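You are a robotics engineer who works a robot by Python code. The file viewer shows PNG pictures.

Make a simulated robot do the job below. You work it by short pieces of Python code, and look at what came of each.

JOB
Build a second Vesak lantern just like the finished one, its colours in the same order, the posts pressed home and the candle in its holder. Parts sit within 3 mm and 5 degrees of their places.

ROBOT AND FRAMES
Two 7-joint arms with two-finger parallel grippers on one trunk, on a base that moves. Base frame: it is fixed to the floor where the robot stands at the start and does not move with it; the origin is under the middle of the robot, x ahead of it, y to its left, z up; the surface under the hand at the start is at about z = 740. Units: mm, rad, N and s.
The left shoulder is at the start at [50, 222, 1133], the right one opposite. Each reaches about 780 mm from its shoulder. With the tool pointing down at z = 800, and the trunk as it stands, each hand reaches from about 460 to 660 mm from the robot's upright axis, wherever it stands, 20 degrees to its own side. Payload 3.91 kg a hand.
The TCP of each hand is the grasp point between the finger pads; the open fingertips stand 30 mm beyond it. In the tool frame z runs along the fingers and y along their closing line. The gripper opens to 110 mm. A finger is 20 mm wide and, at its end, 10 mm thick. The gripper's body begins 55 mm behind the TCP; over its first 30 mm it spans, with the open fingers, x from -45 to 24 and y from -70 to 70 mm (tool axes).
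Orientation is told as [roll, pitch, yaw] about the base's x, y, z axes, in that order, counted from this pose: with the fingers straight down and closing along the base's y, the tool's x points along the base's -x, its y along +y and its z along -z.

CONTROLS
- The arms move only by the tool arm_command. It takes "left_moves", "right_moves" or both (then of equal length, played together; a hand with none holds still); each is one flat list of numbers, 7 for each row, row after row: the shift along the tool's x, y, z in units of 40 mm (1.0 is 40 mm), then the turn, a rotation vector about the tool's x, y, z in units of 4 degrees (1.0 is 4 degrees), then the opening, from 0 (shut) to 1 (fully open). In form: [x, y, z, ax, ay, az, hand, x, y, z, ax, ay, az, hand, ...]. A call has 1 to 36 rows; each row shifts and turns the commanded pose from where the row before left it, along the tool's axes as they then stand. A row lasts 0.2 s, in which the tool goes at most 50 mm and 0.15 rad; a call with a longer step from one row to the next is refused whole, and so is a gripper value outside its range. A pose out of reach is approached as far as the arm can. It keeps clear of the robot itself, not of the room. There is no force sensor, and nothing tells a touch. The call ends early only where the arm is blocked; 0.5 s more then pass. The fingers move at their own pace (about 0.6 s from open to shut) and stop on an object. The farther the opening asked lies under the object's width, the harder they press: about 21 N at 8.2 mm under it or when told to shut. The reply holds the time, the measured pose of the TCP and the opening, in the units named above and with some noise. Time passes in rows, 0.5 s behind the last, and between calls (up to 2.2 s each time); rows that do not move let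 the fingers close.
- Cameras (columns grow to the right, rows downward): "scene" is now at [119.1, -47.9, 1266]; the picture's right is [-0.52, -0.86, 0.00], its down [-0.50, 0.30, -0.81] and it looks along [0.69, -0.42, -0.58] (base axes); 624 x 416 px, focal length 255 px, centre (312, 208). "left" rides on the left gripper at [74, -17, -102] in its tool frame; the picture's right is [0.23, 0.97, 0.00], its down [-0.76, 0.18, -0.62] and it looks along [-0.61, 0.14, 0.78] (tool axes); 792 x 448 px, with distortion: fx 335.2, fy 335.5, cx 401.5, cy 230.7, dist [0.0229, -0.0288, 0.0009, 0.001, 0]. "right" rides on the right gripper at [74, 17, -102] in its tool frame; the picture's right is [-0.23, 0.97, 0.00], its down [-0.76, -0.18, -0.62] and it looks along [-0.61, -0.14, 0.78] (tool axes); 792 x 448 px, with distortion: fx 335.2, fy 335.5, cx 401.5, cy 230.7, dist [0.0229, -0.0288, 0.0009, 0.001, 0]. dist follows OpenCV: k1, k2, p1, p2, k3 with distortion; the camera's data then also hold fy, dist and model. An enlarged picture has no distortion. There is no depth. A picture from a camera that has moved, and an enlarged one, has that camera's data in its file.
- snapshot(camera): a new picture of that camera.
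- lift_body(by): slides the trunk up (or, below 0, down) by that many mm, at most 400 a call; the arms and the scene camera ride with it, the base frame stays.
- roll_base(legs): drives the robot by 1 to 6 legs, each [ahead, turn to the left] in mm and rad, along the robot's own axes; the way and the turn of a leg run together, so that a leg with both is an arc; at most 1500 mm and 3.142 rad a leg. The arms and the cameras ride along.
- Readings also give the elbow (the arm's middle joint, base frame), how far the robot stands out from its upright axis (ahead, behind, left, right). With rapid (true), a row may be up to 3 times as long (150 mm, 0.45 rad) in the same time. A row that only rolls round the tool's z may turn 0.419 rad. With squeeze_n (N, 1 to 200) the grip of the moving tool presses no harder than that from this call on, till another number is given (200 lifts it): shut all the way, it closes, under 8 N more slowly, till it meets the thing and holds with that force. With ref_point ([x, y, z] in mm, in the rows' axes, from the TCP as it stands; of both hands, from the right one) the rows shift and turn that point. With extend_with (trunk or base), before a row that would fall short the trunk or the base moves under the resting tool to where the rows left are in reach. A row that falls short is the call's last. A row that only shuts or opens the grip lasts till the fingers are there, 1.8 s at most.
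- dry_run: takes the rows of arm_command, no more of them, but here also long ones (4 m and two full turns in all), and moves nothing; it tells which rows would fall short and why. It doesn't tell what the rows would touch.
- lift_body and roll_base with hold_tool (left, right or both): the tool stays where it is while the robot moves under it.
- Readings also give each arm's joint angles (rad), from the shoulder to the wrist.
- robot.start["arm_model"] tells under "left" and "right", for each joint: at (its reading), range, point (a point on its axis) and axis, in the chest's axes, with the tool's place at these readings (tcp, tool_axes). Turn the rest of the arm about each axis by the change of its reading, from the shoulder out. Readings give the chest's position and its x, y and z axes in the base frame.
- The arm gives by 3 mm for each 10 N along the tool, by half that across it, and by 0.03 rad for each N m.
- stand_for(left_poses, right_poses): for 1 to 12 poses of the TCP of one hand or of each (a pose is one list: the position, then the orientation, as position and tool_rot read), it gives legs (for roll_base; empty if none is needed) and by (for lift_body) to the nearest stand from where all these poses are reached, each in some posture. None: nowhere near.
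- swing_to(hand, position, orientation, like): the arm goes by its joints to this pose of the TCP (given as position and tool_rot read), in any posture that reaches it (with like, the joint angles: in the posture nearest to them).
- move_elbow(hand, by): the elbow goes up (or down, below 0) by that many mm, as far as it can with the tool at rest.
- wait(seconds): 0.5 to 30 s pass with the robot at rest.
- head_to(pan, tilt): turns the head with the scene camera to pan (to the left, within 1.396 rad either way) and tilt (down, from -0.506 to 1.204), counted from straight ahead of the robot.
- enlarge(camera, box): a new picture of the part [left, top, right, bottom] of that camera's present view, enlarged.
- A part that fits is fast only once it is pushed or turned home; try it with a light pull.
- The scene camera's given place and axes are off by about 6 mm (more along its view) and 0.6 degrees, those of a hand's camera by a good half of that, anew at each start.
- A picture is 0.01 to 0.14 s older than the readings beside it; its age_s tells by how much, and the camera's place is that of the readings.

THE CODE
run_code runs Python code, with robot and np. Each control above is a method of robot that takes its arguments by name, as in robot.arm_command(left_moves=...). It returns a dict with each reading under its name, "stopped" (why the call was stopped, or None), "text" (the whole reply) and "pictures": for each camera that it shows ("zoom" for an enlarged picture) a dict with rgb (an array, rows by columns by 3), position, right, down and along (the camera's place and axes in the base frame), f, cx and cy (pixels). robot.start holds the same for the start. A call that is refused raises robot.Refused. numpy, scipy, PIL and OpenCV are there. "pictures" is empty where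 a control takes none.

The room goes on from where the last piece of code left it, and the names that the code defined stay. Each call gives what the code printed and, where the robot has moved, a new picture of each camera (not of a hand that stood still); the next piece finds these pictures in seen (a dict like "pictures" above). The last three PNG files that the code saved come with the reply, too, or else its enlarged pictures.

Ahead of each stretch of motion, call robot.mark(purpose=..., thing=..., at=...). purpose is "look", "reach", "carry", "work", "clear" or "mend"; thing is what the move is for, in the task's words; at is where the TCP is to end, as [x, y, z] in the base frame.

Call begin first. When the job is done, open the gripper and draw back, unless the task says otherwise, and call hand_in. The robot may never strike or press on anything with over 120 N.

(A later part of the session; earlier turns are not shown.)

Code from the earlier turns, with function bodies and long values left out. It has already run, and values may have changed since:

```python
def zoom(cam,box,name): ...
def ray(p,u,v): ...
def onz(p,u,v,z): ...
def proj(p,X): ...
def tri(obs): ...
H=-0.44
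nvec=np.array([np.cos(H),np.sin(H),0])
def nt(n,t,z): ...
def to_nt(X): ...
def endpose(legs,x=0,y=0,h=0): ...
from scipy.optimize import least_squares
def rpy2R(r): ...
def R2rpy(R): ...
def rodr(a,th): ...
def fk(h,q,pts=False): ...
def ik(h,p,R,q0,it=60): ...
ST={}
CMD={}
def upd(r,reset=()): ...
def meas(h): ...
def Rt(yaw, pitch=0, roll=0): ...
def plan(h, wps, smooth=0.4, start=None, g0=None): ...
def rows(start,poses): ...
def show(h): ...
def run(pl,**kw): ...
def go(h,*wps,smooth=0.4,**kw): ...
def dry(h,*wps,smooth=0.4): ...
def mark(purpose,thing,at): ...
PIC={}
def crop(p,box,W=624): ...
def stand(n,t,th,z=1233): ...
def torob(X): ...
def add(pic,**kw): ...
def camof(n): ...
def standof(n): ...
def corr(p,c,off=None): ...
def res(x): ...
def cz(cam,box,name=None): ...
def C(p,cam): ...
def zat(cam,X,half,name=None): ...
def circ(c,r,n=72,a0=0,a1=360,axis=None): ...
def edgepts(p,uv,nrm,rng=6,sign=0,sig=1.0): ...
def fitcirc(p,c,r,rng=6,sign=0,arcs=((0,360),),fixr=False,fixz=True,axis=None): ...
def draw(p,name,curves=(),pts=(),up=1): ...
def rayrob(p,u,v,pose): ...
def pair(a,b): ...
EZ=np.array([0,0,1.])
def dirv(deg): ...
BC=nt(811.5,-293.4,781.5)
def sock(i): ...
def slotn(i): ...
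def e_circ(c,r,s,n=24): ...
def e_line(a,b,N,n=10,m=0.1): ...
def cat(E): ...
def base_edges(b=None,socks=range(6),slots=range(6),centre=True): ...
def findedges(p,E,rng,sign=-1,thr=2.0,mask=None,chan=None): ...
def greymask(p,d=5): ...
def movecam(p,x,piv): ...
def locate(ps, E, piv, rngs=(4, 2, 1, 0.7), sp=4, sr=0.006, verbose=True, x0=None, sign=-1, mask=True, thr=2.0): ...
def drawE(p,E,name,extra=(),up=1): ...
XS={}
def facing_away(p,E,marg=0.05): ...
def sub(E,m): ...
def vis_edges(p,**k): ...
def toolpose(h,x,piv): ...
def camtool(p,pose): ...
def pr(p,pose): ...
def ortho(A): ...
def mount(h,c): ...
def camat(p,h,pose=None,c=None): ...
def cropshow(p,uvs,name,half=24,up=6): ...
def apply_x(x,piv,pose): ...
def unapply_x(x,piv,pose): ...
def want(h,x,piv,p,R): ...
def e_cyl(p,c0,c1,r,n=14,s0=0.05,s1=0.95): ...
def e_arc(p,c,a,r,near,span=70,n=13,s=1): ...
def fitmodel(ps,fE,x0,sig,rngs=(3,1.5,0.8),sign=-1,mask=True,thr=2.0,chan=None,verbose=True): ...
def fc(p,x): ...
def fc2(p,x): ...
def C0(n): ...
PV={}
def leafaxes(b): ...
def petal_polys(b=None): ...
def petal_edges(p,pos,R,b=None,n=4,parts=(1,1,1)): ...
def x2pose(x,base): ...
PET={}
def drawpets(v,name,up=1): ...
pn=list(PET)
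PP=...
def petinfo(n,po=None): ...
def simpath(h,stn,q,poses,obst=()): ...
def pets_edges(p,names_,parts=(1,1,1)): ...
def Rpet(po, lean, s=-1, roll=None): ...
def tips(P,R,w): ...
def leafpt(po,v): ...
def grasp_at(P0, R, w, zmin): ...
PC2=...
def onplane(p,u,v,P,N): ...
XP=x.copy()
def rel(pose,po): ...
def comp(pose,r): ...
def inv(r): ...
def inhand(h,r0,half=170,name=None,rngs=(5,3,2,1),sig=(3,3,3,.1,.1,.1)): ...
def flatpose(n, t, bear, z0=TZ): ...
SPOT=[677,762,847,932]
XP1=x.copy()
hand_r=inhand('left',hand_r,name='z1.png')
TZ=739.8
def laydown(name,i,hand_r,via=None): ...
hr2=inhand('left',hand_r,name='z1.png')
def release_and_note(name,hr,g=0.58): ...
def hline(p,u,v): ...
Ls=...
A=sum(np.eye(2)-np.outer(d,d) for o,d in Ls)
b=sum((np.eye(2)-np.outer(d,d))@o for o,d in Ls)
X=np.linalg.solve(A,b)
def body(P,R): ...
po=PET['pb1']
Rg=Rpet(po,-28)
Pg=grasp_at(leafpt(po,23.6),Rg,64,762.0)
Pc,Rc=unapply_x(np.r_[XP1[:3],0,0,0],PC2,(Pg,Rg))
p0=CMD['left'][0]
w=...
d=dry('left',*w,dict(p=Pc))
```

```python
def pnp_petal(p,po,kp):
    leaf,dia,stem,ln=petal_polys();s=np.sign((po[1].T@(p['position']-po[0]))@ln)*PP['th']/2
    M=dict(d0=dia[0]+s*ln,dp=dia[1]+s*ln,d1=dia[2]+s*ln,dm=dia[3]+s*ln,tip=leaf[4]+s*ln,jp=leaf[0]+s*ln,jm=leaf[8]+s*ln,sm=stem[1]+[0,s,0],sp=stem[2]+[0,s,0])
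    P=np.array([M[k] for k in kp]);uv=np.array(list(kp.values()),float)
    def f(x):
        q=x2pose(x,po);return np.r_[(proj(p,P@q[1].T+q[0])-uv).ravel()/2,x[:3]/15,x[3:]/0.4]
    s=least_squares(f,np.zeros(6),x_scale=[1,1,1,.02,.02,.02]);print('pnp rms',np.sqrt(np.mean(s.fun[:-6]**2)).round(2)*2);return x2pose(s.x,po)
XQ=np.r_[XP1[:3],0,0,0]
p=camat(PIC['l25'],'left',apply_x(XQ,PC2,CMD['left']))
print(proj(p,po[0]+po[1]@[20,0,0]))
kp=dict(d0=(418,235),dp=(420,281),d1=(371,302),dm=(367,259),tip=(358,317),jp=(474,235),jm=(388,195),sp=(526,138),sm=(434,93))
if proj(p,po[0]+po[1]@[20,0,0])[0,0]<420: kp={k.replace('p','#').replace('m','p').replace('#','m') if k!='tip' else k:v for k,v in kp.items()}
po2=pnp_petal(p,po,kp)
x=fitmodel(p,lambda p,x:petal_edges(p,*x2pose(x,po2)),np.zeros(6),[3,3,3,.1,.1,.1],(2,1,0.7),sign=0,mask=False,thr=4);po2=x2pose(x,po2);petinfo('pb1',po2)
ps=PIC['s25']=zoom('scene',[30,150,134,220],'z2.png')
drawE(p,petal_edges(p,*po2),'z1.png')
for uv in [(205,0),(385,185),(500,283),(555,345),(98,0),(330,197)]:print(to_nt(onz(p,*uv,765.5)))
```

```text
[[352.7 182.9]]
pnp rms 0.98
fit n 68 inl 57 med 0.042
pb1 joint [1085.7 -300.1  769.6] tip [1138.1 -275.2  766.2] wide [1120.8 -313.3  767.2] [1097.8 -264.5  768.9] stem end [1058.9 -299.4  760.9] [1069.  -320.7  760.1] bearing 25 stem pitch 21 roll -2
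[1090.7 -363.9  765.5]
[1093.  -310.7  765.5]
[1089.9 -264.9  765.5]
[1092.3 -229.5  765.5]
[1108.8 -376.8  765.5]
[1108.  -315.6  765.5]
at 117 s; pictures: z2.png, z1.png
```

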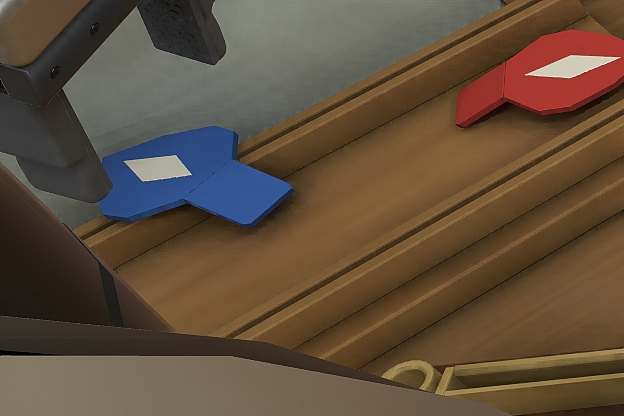

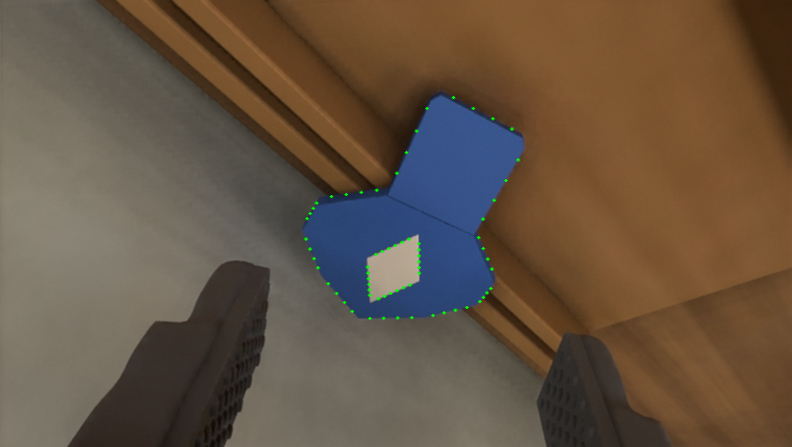

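```python
PET['pb1']=po=po2
Rg=Rpet(po,-25);P0=po[0]+po[1]@[0,0,-15.5];Pg=P0-Rg[:,2]*(30-3.3)
hr=rel((Pg,Rg),po);print([to_nt(t).round(1).tolist() for t in tips(Pg,Rg,31)],[(hr[0]+hr[1]@c).round(1).tolist() for c in petal_polys()[2]])
Pc,Rc=unapply_x(XQ,PC2,(Pg,Rg))
mark('reach','blue petal',Pc)
r=go('left',dict(p=Pc-Rc[:,2]*22,R=Rc,v=60,g=0.29,w=0.4),dict(p=Pc-Rc[:,2]*9,v=40))
hand_r=inhand('left',rel((Pg-Rg[:,2]*9,Rg),po),name='z2.png',sig=(2,2,2,.03,.03,.03))
hr=hand_r;print([(hr[0]+hr[1]@c).round(1).tolist() for c in petal_polys()[2]])
```

```text
[[1088.6, -315.7, 764.9], [1072.1, -323.3, 756.4], [1092.9, -324.8, 764.5], [1076.4, -332.3, 756.1], [1075.4, -287.7, 765.8], [1058.9, -295.2, 757.4], [1071.1, -278.7, 766.1], [1054.6, -286.2, 757.7]] [[-15.5, 11.8, 27.8], [10.0, 11.8, 26.0], [10.0, -11.8, 26.0], [-15.5, -11.8, 27.8]]
left t 118.6 ntz [1053.3 -309.3  797.6] err(ntz) [-0.1  1.3 -0.1] rot err deg [0.12, -0.26, 0.11] w 33.8 elbow [ 793.5 -191.9 1121.5] chest z 1125.9 q [1.456, 1.885, -2.091, 1.272, 1.285, -0.923, 1.52] stopped None
fit n 42 inl 33 med 0.106
in hand moved [-0.04, -1.08, -0.77] [1.5, 1.3, -1.1]
[[-15.3, 10.7, 36.3], [10.2, 10.3, 33.9], [9.7, -13.3, 33.3], [-15.7, -12.9, 35.7]]
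at 119 s; pictures: scene, left, z2.png
```

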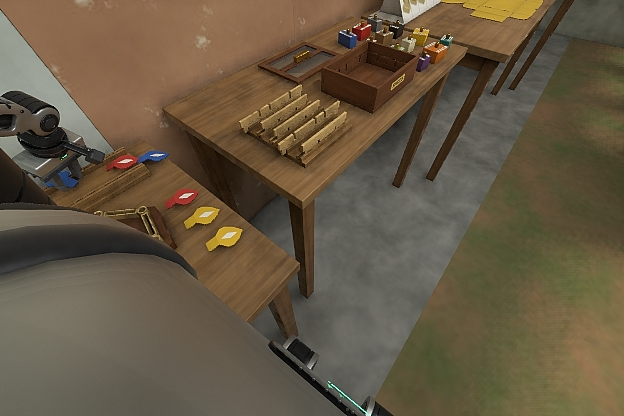

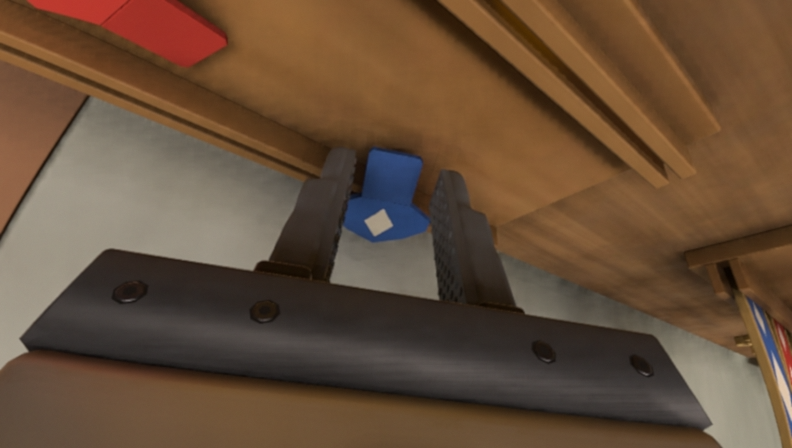

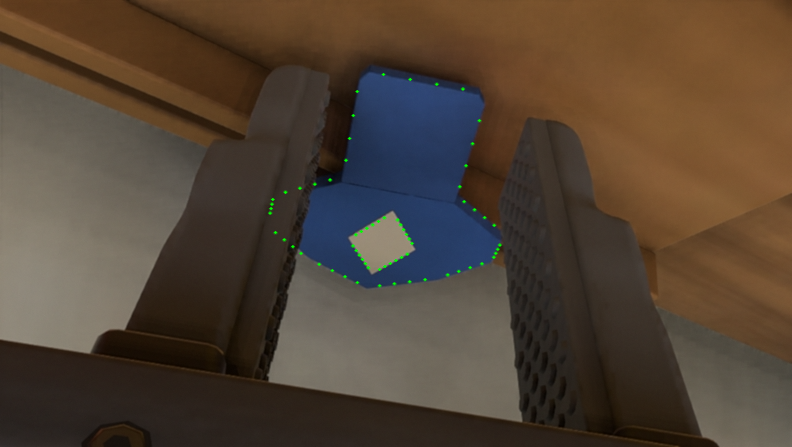

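```python
P1,R1=CMD['left'];d=np.array([0,-1.1,8.8])
r=go('left',dict(p=P1+R1@d,v=30),smooth=0.2)
r=go('left',dict(g=0,T=0.1),smooth=0)
hand_r=(hand_r[0]-d,hand_r[1])
mark('carry','blue petal',nt(932,-430,775))
P1=CMD['left'][0]
r=go('left',dict(p=P1+[0,0,15],v=50),dict(p=P1+[0,0,60]-45*nvec,v=120))
hand_r=inhand('left',hand_r,name='z1.png')
```

```text
left t 119.4 ntz [1055.6 -307.5  792.6] err(ntz) [-1.5  2.3  2.9] rot err deg [0.02, -0.3, 0.06] w 31.8 elbow [ 794.5 -199.4 1124.3] chest z 1125.7 q [1.457, 1.862, -2.126, 1.239, 1.311, -0.892, 1.513] stopped None
left t 120.7 ntz [1056.5 -310.1  790.9] err(ntz) [-0.6 -0.3  1.2] rot err deg [0.07, -0.4, -0.34] w 23.3 elbow [ 794.5 -199.4 1124.3] chest z 1126.1 q [1.457, 1.861, -2.126, 1.237, 1.311, -0.888, 1.51] stopped None
left t 122.6 ntz [1012.1 -308.3  848.9] err(ntz) [ 0.   1.5 -0.8] rot err deg [0.16, -0.11, -0.18] w 23.3 elbow [ 768.  -144.  1140.1] chest z 1124.4 q [1.414, 2.07, -1.862, 1.578, 1.164, -1.138, 1.585] stopped None
fit n 30 inl 29 med 0.026
in hand moved [0.97, -0.5, 0.94] [-1.2, -2.4, 1.3]
at 123 s; pictures: scene, left, z1.png
```

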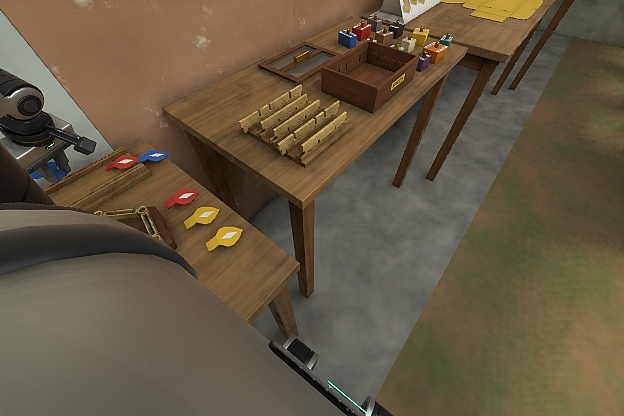

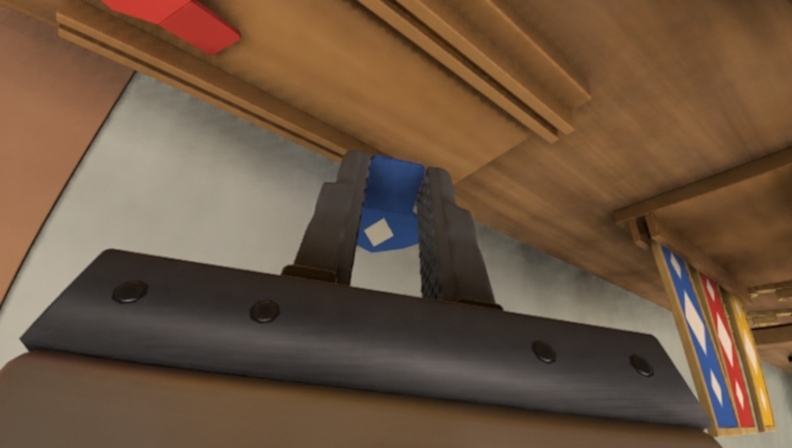

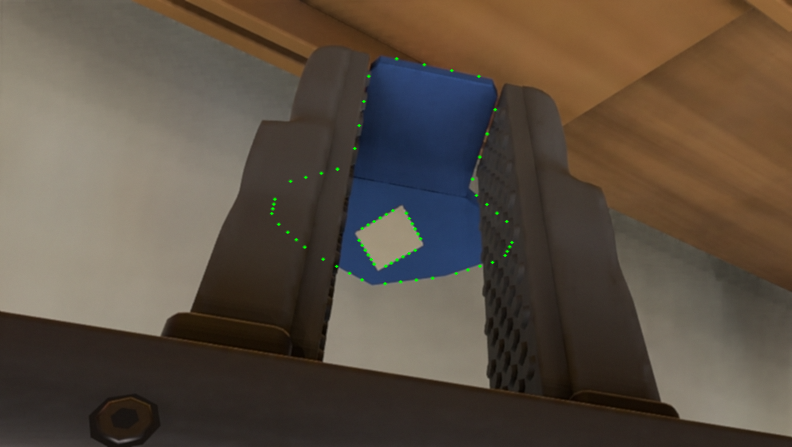

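```python
drop=laydown('blue petal',3,hand_r)
hr2=inhand('left',hand_r,name='z1.png')
if drop is not None:
    mark('clear','blue petal',CMD['left'][0]+[0,0,60])
    release_and_note('pb1',hr2,0.33)
```

```text
lowest tip 738.3
dry 24 every row is in reach
left t 127.7 ntz [ 934.  -420.3  772.4] err(ntz) [ 0.1  1.5 -1.6] rot err deg [0.03, -0.17, 0.1] w 23.3 elbow [ 788.4 -177.2 1104.6] chest z 1124.7 q [1.665, 1.951, -2.225, 1.412, 2.002, -0.819, -1.136] stopped None
fit n 43 inl 39 med 0.118
in hand moved [-3.65, 0.51, 4.63] [0.1, -0.3, 0.3]
left t 128.3 ntz [ 934.1 -420.5  772.6] err(ntz) [ 0.2  1.3 -1.4] rot err deg [0.03, -0.17, 0.1] w 36.4 elbow [ 788.4 -177.2 1104.6] chest z 1124.7 q [1.665, 1.951, -2.224, 1.412, 2.0, -0.819, -1.136] stopped None
fit n 57 inl 51 med 0.144
in hand moved [1.08, -0.39, -0.79] [-0.5, 1.0, -0.2]
pb1 joint [ 931.2 -451.6  747.8] tip [ 916.4 -507.3  739.6] wide [ 898.4 -469.7  744. ] [ 950.6 -483.7  744.3] stem end [ 948.9 -431.   740.8] [ 926.1 -424.9  740.6] bearing -105 stem pitch 16 roll -0
at 128 s; pictures: scene, left, z1.png
```

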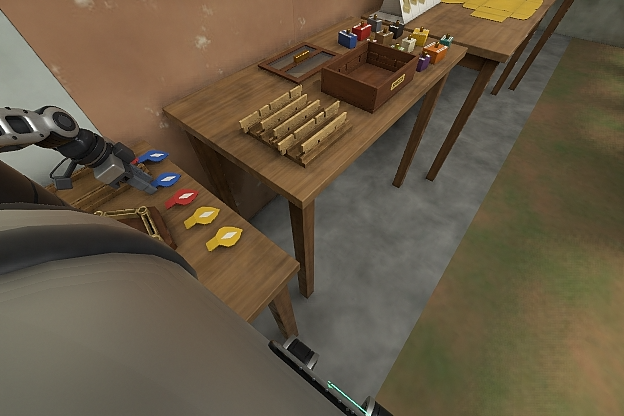

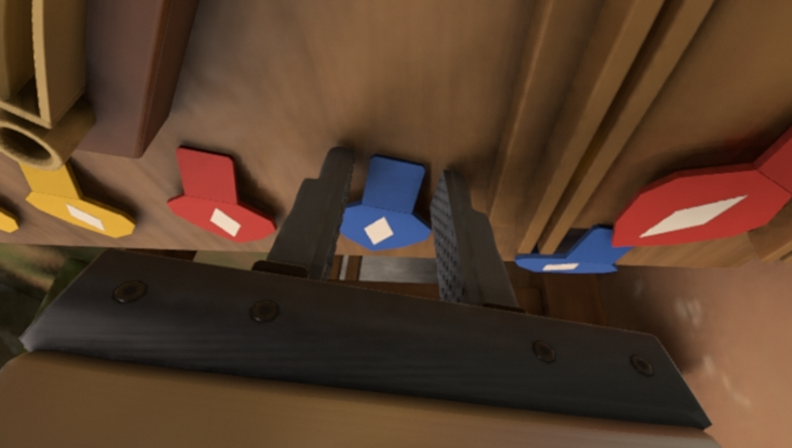

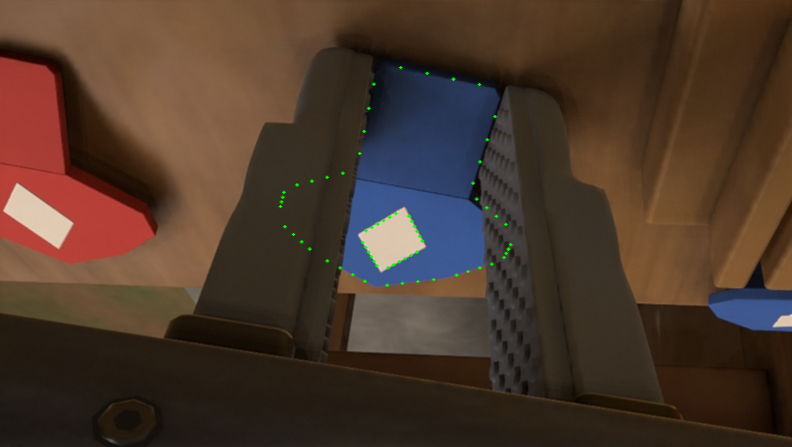

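```python
p0=CMD['left'][0]
mark('clear','blue petal',nt(920,-428,1000))
r=go('left',dict(p=p0+[0,0,25],v=100),dict(p=nt(920,-428,1000),R=Rt(-99),g=0.25,v=220))
PIC['l26']=zat('left',nt(900,-470,745),300,'z1.png')
mark('reach','posts',nt(748,-202,1154))
r=upd(robot.lift_body(by=100),('left','right'));print(r['stopped'],ST['trunk travel left (down, up)'])
r=upd(robot.roll_base(legs=[[-130,0],[-175,0.205],[0,1.738]]),('left','right'));print(r['stopped'])
x,y,h=ST['robot x, y, heading'];print(to_nt([x,y,0]),np.degrees(h-H),to_nt(ST['chest position']));show('left');show('right')
```

```text
left t 130.3 ntz [ 919.5 -425.8 1000.8] err(ntz) [-0.5  2.2  0.8] rot err deg [-0.11, 0.02, 0.11] w 26.9 elbow [ 788.3 -177.1 1143.5] chest z 1126.5 q [1.426, 1.969, -1.283, 1.639, 1.639, -1.719, -0.576] stopped None
None [-471.0, 12.0]
None
[243.6  28.7   0. ] 26.527945914557115 [ 240.4   27.5 1227.3]
left t 138.8 ntz [ 161.3  673.8 1099.5] err(ntz) [0. 0. 0.] rot err deg [0.0, 0.0, 0.0] w 26.9 elbow [ -25.3  458.4 1247.6] chest z 1227.3 q [1.412, 1.97, -1.278, 1.637, 1.646, -1.71, -0.579] stopped None
right t 138.8 ntz [ 743.4 -208.2 1153.9] err(ntz) [0. 0. 0.] rot err deg [0.0, 0.0, 0.0] w 38.7 elbow [ 560.6 -389.5 1214.6] chest z 1227.3 q [0.991, 1.447, -0.538, 1.855, 1.639, -2.028, -1.093] stopped None
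at 139 s; pictures: scene, right, left, z1.png
```

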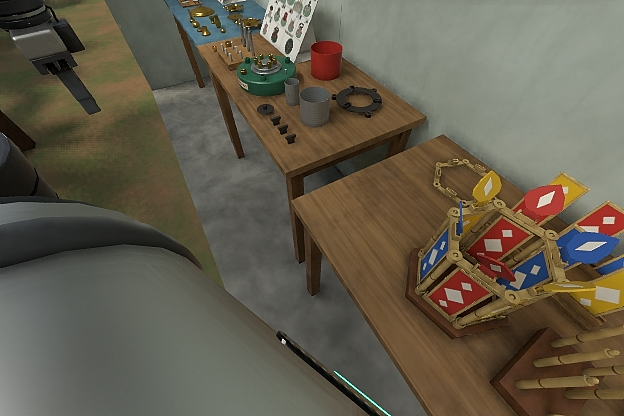

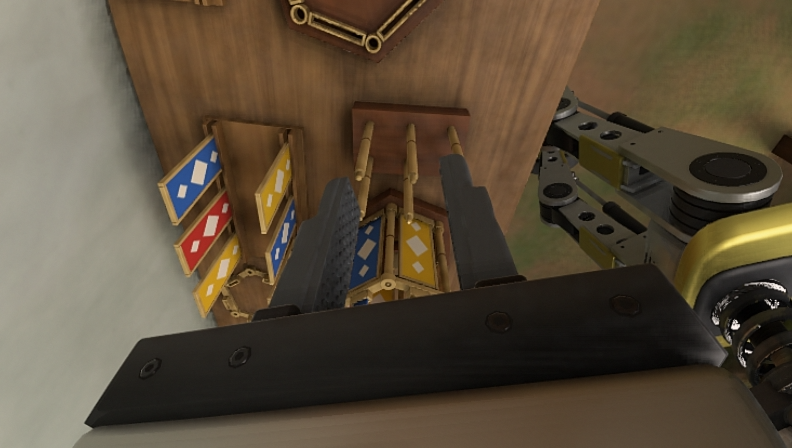

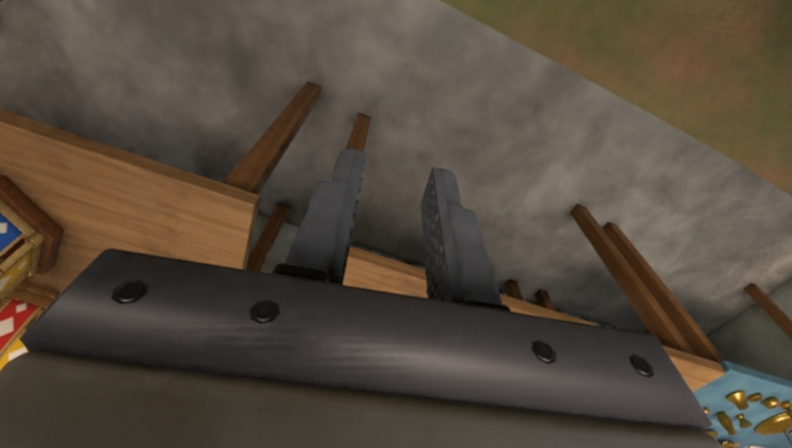

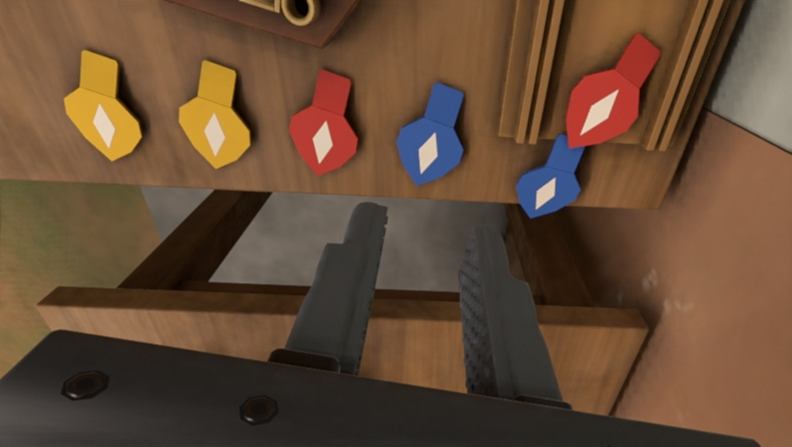

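```python
r=upd(robot.head_to(pan=-0.85,tilt=0.95))
PIC['s27_base']=zat('scene',BC,70,'z1.png')
p=C(PIC['s27_base'],'scene');XS['s27']=locate(p,vis_edges(p),BC,(8,6,4,2,1.5,1),x0=[4,-2,-2,0,0,0])
PIC['s27_posts']=zat('scene',nt(715,-75,860),105,'z2.png')
PIC['r27_base']=zoom('right',[240,0,480,135],'z3.png')
p=camat(PIC['r27_base'],'right');XS['r27']=locate(p,vis_edges(p),BC,(8,6,4,2,1.5,1),x0=XS['s27']*[1,1,1,0,0,0],sr=0.004)
PIC['r27_posts']=zoom('right',[300,95,520,235],'z3.png')
drawE(movecam(C(PIC['s27_base'],'scene'),XS['s27'],BC),base_edges(),'z1.png')
```

```text
locate n 328 inl 291 med 0.068 shift [3.97, -0.14, -1.98] rot [0.03, 0.07, -0.03]
locate n 91 inl 64 med 0.073 shift [3.55, -2.56, -1.1] rot [0.01, 0.02, -0.11]
at 141 s; pictures: scene, z2.png, z3.png, z1.png
```

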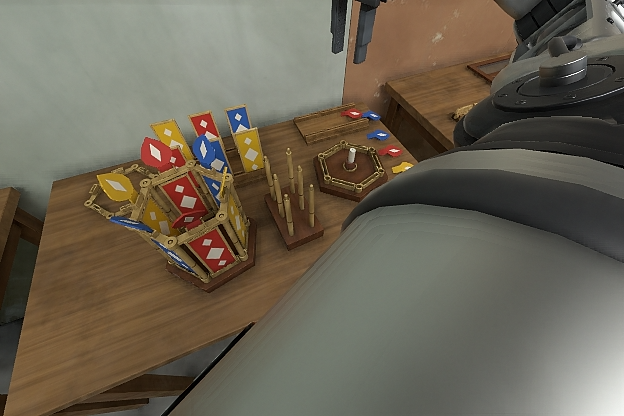

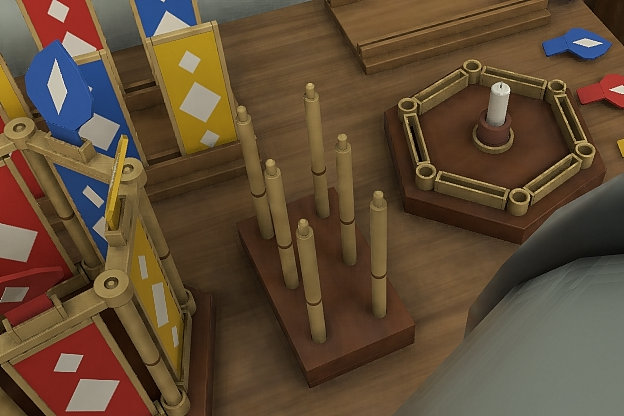

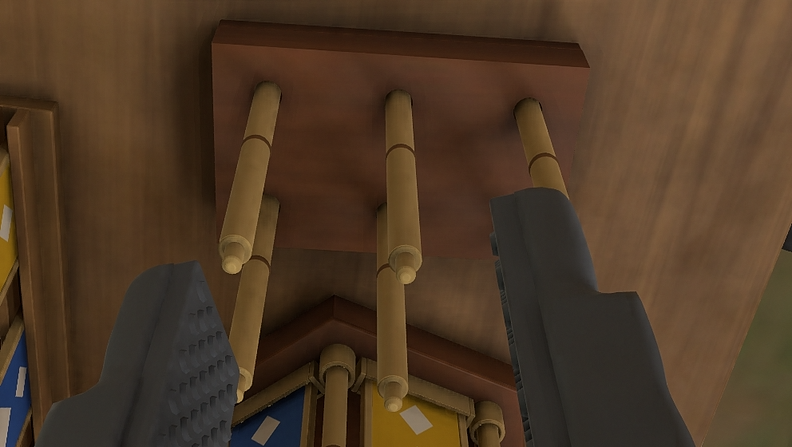

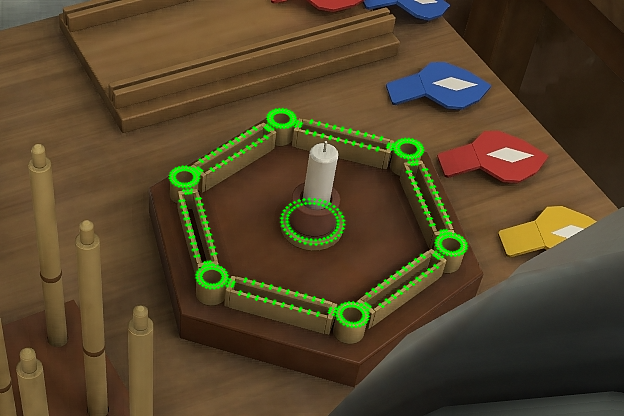

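```python
VP={'s27':movecam(C(PIC['s27_posts'],'scene'),XS['s27'],BC),'r27':movecam(camat(PIC['r27_posts'],'right'),XS['r27'],BC),'r1':movecam(C0('r1_posts'),XS['r1_base'],BC),'s2':movecam(C0('s2_posts'),XS['s2_base'],BC)}
tipobs=dict(br=dict(s27=(310,87),r27=(232,265),s2=(334,53)),mr=dict(s27=(342,138),r27=(406,275),r1=(351,358),s2=(351,103)),fr=dict(s27=(378,194),r1=(388,264),s2=(371,160)),
  bl=dict(s27=(241,110),s2=(256,56)),ml=dict(s27=(270,163),r27=(393,405),r1=(464,370),s2=(268,106)),fl=dict(s27=(303,223),r1=(509,277),s2=(281,164)))
POST={}
def e_post(p,top,ax,r=6.5,L=150,rp=3.5):
    # top = centre of the shoulder
    return cat([e_cyl(p,top-ax*L,top,r,16),e_cyl(p,top,top+ax*8,rp,3,0.3,0.8),e_arc(p,top,ax,r,True,50,5,-1)])
for k,o in tipobs.items():
    X,e=tri([(VP[v],*uv) for v,uv in o.items()])
    def fE(p,x):
        ax=np.array([x[3],x[4],1]);ax/=np.linalg.norm(ax);return e_post(p,x[:3],ax,x[5])
    x=fitmodel([VP[v] for v in o],fE,np.r_[X-[0,0,9],0,0,6.5],[2,2,2,.02,.02,1],(3,2,1),sign=0,thr=3,verbose=False)
    ax=np.array([x[3],x[4],1]);POST[k]=(x[:3],ax/np.linalg.norm(ax))
    print(k,'ball',to_nt(X),e,'shoulder',to_nt(x[:3]),'tilt deg',np.degrees(to_nt([x[3],x[4],0]))[:2],'r',x[5].round(2))
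drawE(VP['r27'],cat([e_post(VP['r27'],*POST[k]) for k in POST]),'z1.png')
print('rack top',tri([(VP['r27'],212,42),(VP['r1'],246,277),(VP['s2'],342,193)])[0][2],to_nt(tri([(VP['r27'],589,67),(VP['r1'],300,47),(VP['s2'],385,357),(VP['s27'],415,325)])[0]))
# model lantern heights for comparison
PIC['s27_model']=zat('scene',nt(704,137,900),110,'z2.png');PIC['r27_model']=zoom('right',[330,170,470,300],'z3.png')
```

```text
br ball [778.2 -98.7 928.4] [0.4, 0.2, 0.6] shoulder [778.2 -99.4 919.7] tilt deg [-0.1 -0.2] r 5.94
mr ball [ 718.1 -103.6  928.2] [0.1, 0.0, 0.6, 0.8] shoulder [ 718.2 -103.7  917.7] tilt deg [-0.   0.1] r 5.96
fr ball [ 657.7 -108.4  929.6] [0.1, 0.1, 0.1] shoulder [ 657.8 -108.6  918.1] tilt deg [-0.1 -0. ] r 5.93
bl ball [769.8 -42.2 931.5] [0.1, 0.1] shoulder [770.2 -42.5 922.3] tilt deg [0.1 0.1] r 5.77
ml ball [713.7 -47.5 928.6] [0.1, 0.1, 0.5, 0.5] shoulder [713.7 -47.8 919.4] tilt deg [-0.1 -0. ] r 5.95
fl ball [653.7 -52.3 928.8] [0.3, 0.1, 0.4] shoulder [653.5 -52.6 921.4] tilt deg [-0.1  0. ] r 5.96
rack top 772.7547688237831 [ 636.  -133.3  769.7]
at 141 s; pictures: z1.png, z2.png, z3.png
```

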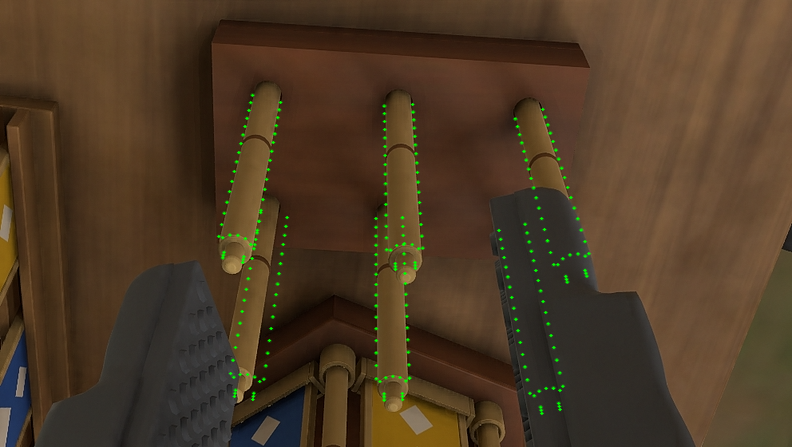

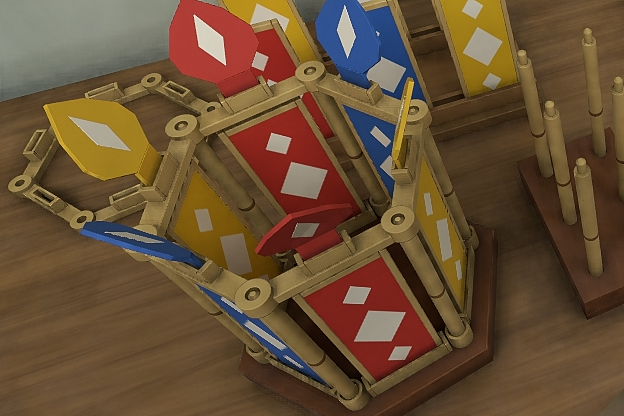

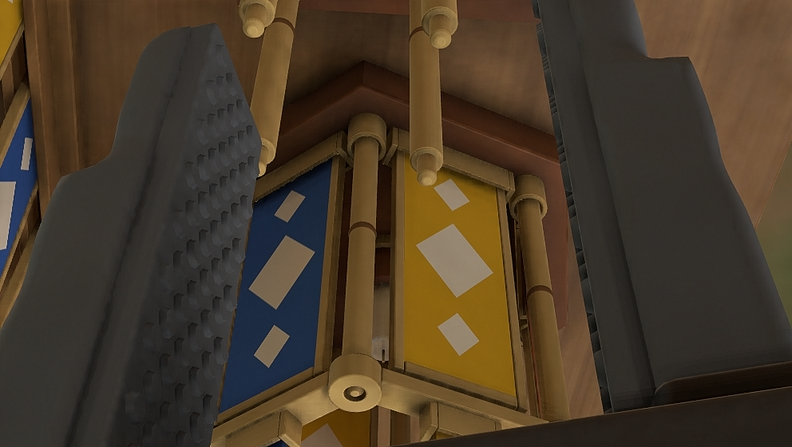

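```python
PXY=dict(br=(778.2,-99.0),mr=(718.1,-103.7),fr=(657.8,-108.5),bl=(773.8,-43.0),ml=(713.7,-47.7),fl=(653.5,-52.5))
SH=919.5;GZ=905.
XR=np.r_[XS['r27'][:3],0,0,0]
RP=Rt(90)
def see_post(k,x,name='z1.png'):
    top=nt(*PXY[k],SH);pz=zat('right',top-[0,0,40],150);p=camat(pz,'right',apply_x(x,BC,CMD['right']))
    def fE(p,y): return cat([e_cyl(p,top+[y[0],y[1],-145],top+[y[0],y[1],0],6,20,0.03,0.9),e_arc(p,top+[y[0],y[1],y[2]],EZ,6,True,50,7,-1),e_arc(p,top+[y[0],y[1],-149.3],EZ,6,True,50,7,1)])
    y=fitmodel(p,fE,[0,0,0],[3,3,1],(4,2,1,0.6),sign=0,thr=2);print('post offset',to_nt(y))
    drawE(p,fE(p,y),name);return np.array([y[0],y[1],0])
k='br';Pc,Rc=unapply_x(XR,BC,(nt(*PXY[k],GZ),RP))
mark('reach','post',Pc)
w=[dict(p=Pc+[0,0,150],R=Rc,g=0.26),dict(p=Pc+[0,0,68],v=160)]
d=dry('right',*w,dict(p=Pc))
if 'every row' in d['text']:
    r=go('right',*w,squeeze_n=200)
    off=see_post(k,XR)
```

```text
dry 11 every row is in reach
right t 143.0 ntz [773.9 -95.9 974.8] err(ntz) [-0.8  0.5  0.7] rot err deg [-0.11, 0.11, 0.01] w 28.9 elbow [ 605.5 -329.8 1141. ] chest z 1227.7 q [0.859, 1.115, -0.874, 1.778, 1.292, -1.669, -0.562] stopped None
fit n 48 inl 40 med 0.101
post offset [-1.1  0.1 -1.4]
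at 143 s; pictures: scene, right, z1.png
```

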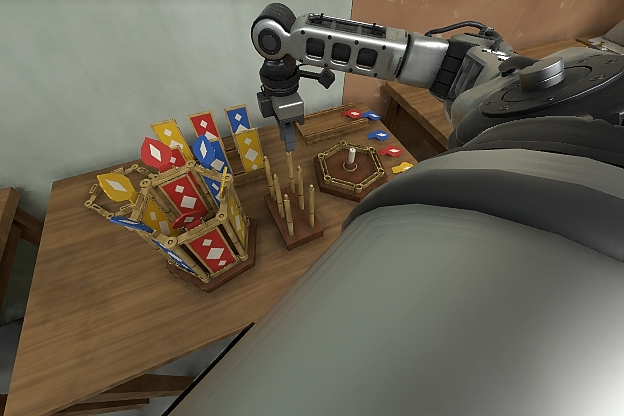

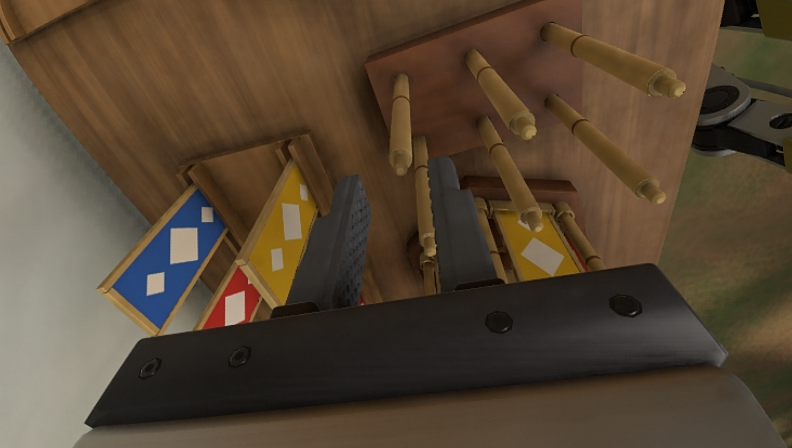

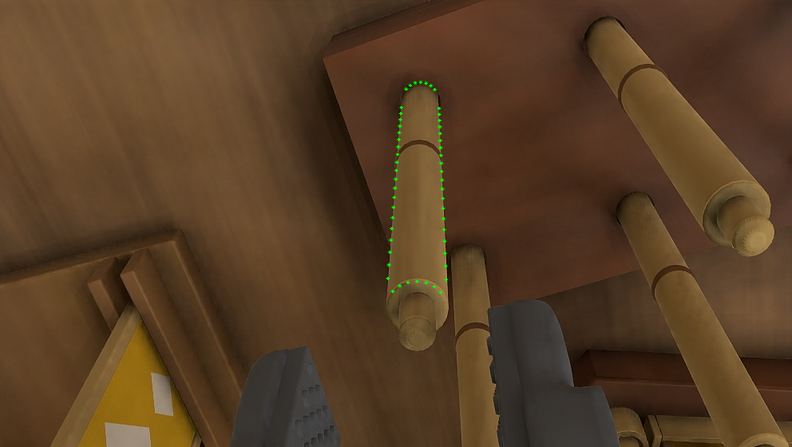

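```python
PLEN=159.5
def take_post(k,off,si,x,via=(),Rp=None):
    Rp=RP if Rp is None else Rp
    Pc,Rc=unapply_x(x,BC,(nt(*PXY[k],GZ)+off,RP))
    mark('reach','post',Pc)
    if np.linalg.norm(CMD['right'][0]-Pc)>0.01: go('right',dict(p=Pc+[0,0,45],v=120),dict(p=Pc,v=110))
    go('right',dict(g=0,T=0.1),smooth=0)
    P2,R2=unapply_x(x,BC,(sock(si)+[0,0,PLEN+16],Rp))
    mark('carry','post',P2-[0,0,33])
    top=Pc[2]+100
    w=[dict(p=Pc+[0,0,35],v=90),dict(p=Pc+[0,0,100],v=200)]+[dict(p=unapply_x(x,BC,(nt(*v,GZ+105),RP))[0]) for v in via]+[dict(p=np.r_[P2[:2],top+5],R=R2),dict(p=P2,v=110)]
    return go('right',*w)
r=take_post('br',off,2,XR)
PIC['r28']=zat('right',sock(2),200)
p=camat(PIC['r28'],'right');x=locate(p,vis_edges(p),sock(2),(4,2,1,0.7),x0=XR,sr=0.004)
drawE(movecam(p,x,sock(2)),base_edges(),'z1.png')
PIC['r28z']=zat('right',sock(2)+[0,0,15],66,'z2.png')
PIC['s28']=zat('scene',sock(2)+[0,0,30],52,'z3.png')
```

```text
right t 144.7 ntz [773.9 -95.1 905.5] err(ntz) [ 0.3  1.2 -0.6] rot err deg [-0.11, 0.11, 0.01] w 28.9 elbow [ 600.  -324.2 1120.7] chest z 1227.7 q [0.744, 1.073, -0.925, 1.707, 1.199, -1.513, -0.585] stopped None
right t 145.2 ntz [773.4 -95.1 905.9] err(ntz) [-0.2  1.2 -0.2] rot err deg [-0.11, 0.11, 0.01] w 11.1 elbow [ 600.  -324.2 1120.7] chest z 1227.7 q [0.744, 1.075, -0.925, 1.709, 1.201, -1.513, -0.585] stopped None
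right t 148.6 ntz [ 899.6 -309.1  957.9] err(ntz) [ 1.2  0.4 -0.2] rot err deg [-0.11, 0.11, 0.07] w 11.1 elbow [ 611.6 -326.7 1156.5] chest z 1227.7 q [0.948, 1.119, -0.784, 0.885, 1.237, -1.571, -1.443] stopped None
locate n 180 inl 148 med 0.069 shift [4.86, -3.96, -1.68] rot [-0.15, 0.13, -0.29]
at 149 s; pictures: scene, right, z1.png, z2.png, z3.png
```

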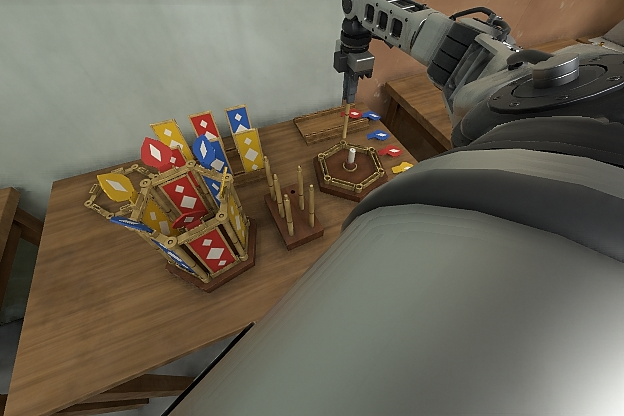

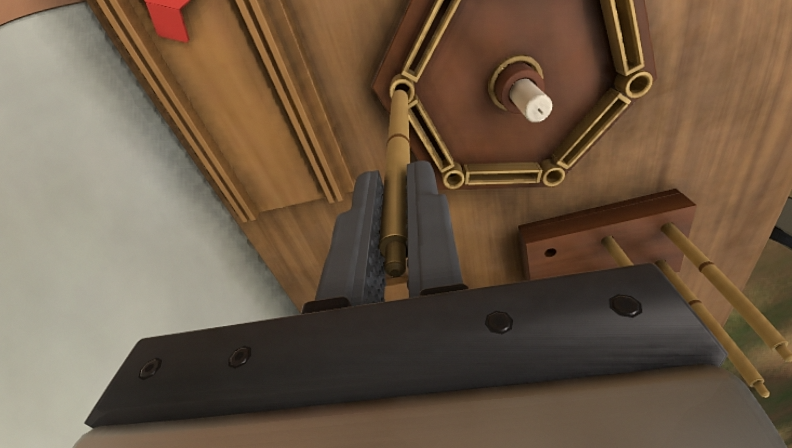

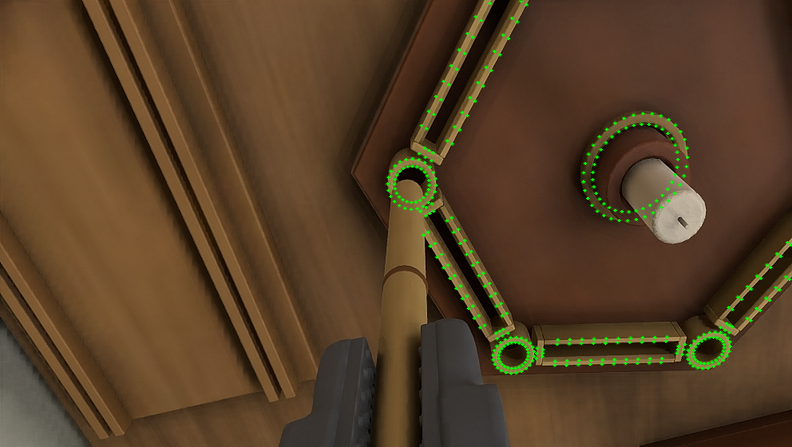

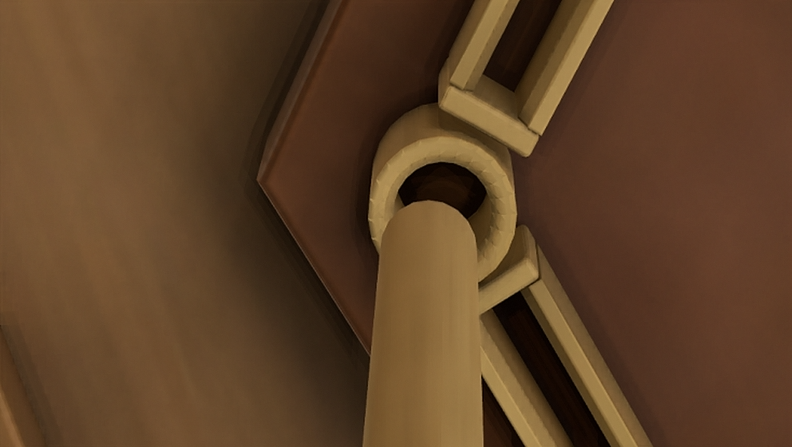

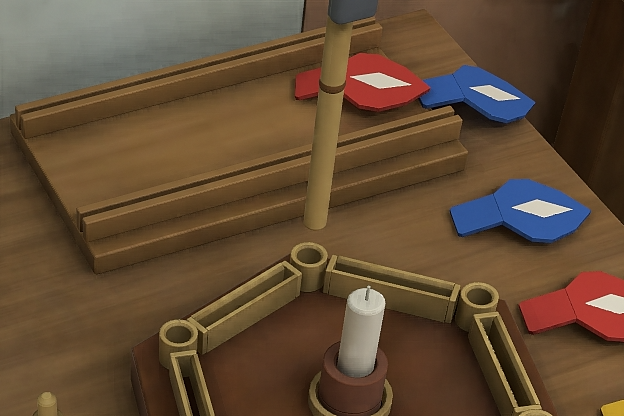

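```python
def scene_loc(x0=None,half=70,verbose=True):
    pz=zat('scene',BC,half);p=C(pz,'scene')
    return locate(p,vis_edges(p),BC,(4,2,1.5,1),x0=XS['s27'] if x0 is None else x0,verbose=verbose)
def post_E(p,y,L=125):
    ax=np.array([y[3],y[4],1]);ax/=np.linalg.norm(ax);c0=y[:3]
    return cat([e_cyl(p,c0,c0+ax*L,6,24,0.02,0.98),e_arc(p,c0,ax,5.9,True,60,11)])
xs=scene_loc();ps=movecam(C(PIC['s28'],'scene'),xs,BC)
pose=apply_x(x,sock(2),CMD['right']);ph=camat(PIC['r28z'],'right',pose);ph2=camat(PIC['r28'],'right',pose)
f0=pose[0]+pose[1]@[0,0,PLEN]
y=fitmodel([ph,ph2,ps],post_E,np.r_[f0,0,0],[3,3,5,.02,.02],(4,3,2,1,0.6),sign=0,thr=2)
print('foot - socket',to_nt(y[:3]-sock(2)),'tilt',np.degrees(to_nt([y[3],y[4],0])),'in tool',pose[1].T@(y[:3]-pose[0]))
y1=fitmodel([ph,ph2],post_E,np.r_[y[:3],0,0],[3,3,0.01,.02,.02],(2,1,0.6),sign=0,thr=2);print('hand only',to_nt(y1[:3]-sock(2)),np.degrees(to_nt([y1[3],y1[4],0])))
drawE(ph,post_E(ph,y),'z1.png',[circ(sock(2),7.05,36),circ(sock(2),9.8,36)]);drawE(ps,post_E(ps,y),'z2.png',[circ(sock(2),7.05,24)],up=2)
```

```text
locate n 329 inl 296 med 0.071 shift [3.84, -0.17, -1.79] rot [0.03, 0.08, -0.04]
fit n 138 inl 131 med 0.058
foot - socket [ 1.4 -2.  20.5] tilt [0.  0.2 0. ] in tool [  0.7   0.  154.5]
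fit n 86 inl 81 med 0.03
hand only [ 1.3 -2.1 20.5] [-0. -0.  0.]
at 149 s; pictures: z1.png, z2.png
```

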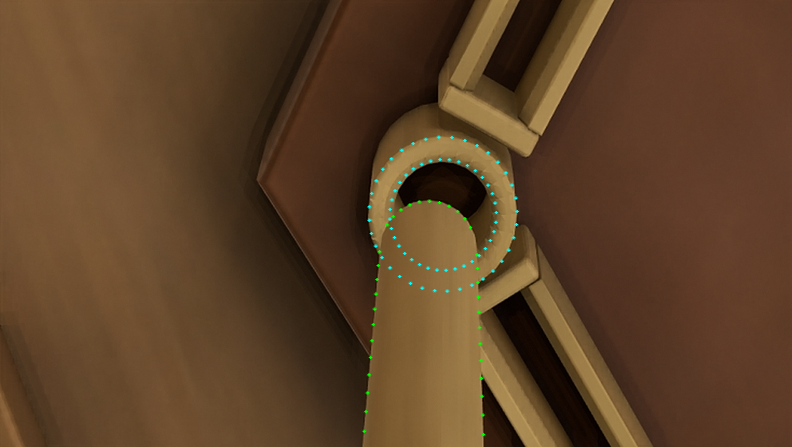

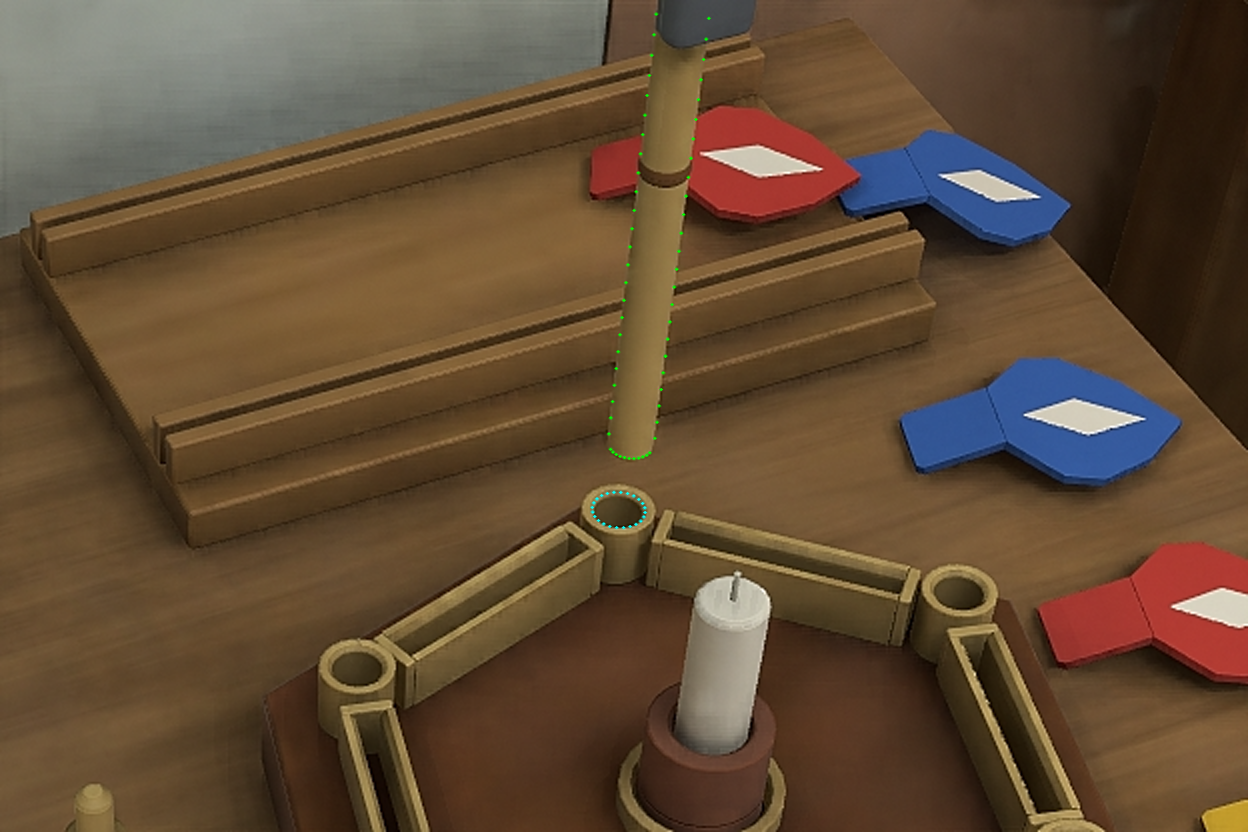

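```python
PLEN=154.5
p0=CMD['right'][0];d=sock(2)+[0,0,3]-y[:3]
r=go('right',dict(p=p0+d,v=40),smooth=0.2)
FT=np.array([0.7,0,154.5])
def see_foot(si,x0,use_scene=True,ft=None,name='z1.png'):
    ft=FT if ft is None else ft
    pw=zat('right',sock(si)*0.6+BC*0.4,200);p=camat(pw,'right');x=locate(p,vis_edges(p),sock(si),(3,2,1,0.7),x0=x0,sr=0.004)
    pose=apply_x(x,sock(si),CMD['right']);f0=pose[0]+pose[1]@ft
    ph=camat(zat('right',sock(si)+[0,0,15],66),'right',pose);V=[ph,camat(pw,'right',pose)]
    if use_scene:
        xs=scene_loc(verbose=False);ps=movecam(C(zat('scene',sock(si)+[0,0,40],52),'scene'),xs,BC);V.append(ps)
    y=fitmodel(V,post_E,np.r_[f0,0,0],[2,2,2 if use_scene else 0.05,.02,.02],(2.5,1.5,1,0.6),sign=0,thr=2)
    cs,_,_=fitcirc(ph,sock(si),9.8,4,0,arcs=((-90+25,-90+100),(-90-100,-90-25)),fixr=True)
    print('foot - socket',np.round(to_nt(y[:3]-sock(si)),2).tolist(),'tilt',np.degrees(to_nt([y[3],y[4],0]))[:2],'in tool',pose[1].T@(y[:3]-pose[0]))
    drawE(ph,post_E(ph,y),name,[circ(sock(si),7.05,36),circ(sock(si),9.8,36)])
    if use_scene: drawE(ps,post_E(ps,y),'z2.png',[circ(sock(si),7.05,24)])
    return x,y,pose
x,y,pose=see_foot(2,x)
```

```text
right t 149.7 ntz [ 896.9 -306.3  939.5] err(ntz) [-0.2  1.1 -1.1] rot err deg [-0.11, 0.17, 0.01] w 11.1 elbow [ 609.8 -327.6 1153.2] chest z 1227.7 q [0.934, 1.119, -0.836, 0.88, 1.272, -1.517, -1.435] stopped None
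locate n 199 inl 164 med 0.099 shift [4.36, -3.45, -2.45] rot [-0.11, 0.26, -0.2]
fit n 145 inl 139 med 0.04
foot - socket [-0.63, 0.31, 2.45] tilt [ 0.2 -0.1] in tool [  0.9   0.1 154.3]
at 150 s; pictures: scene, right, z1.png, z2.png
```

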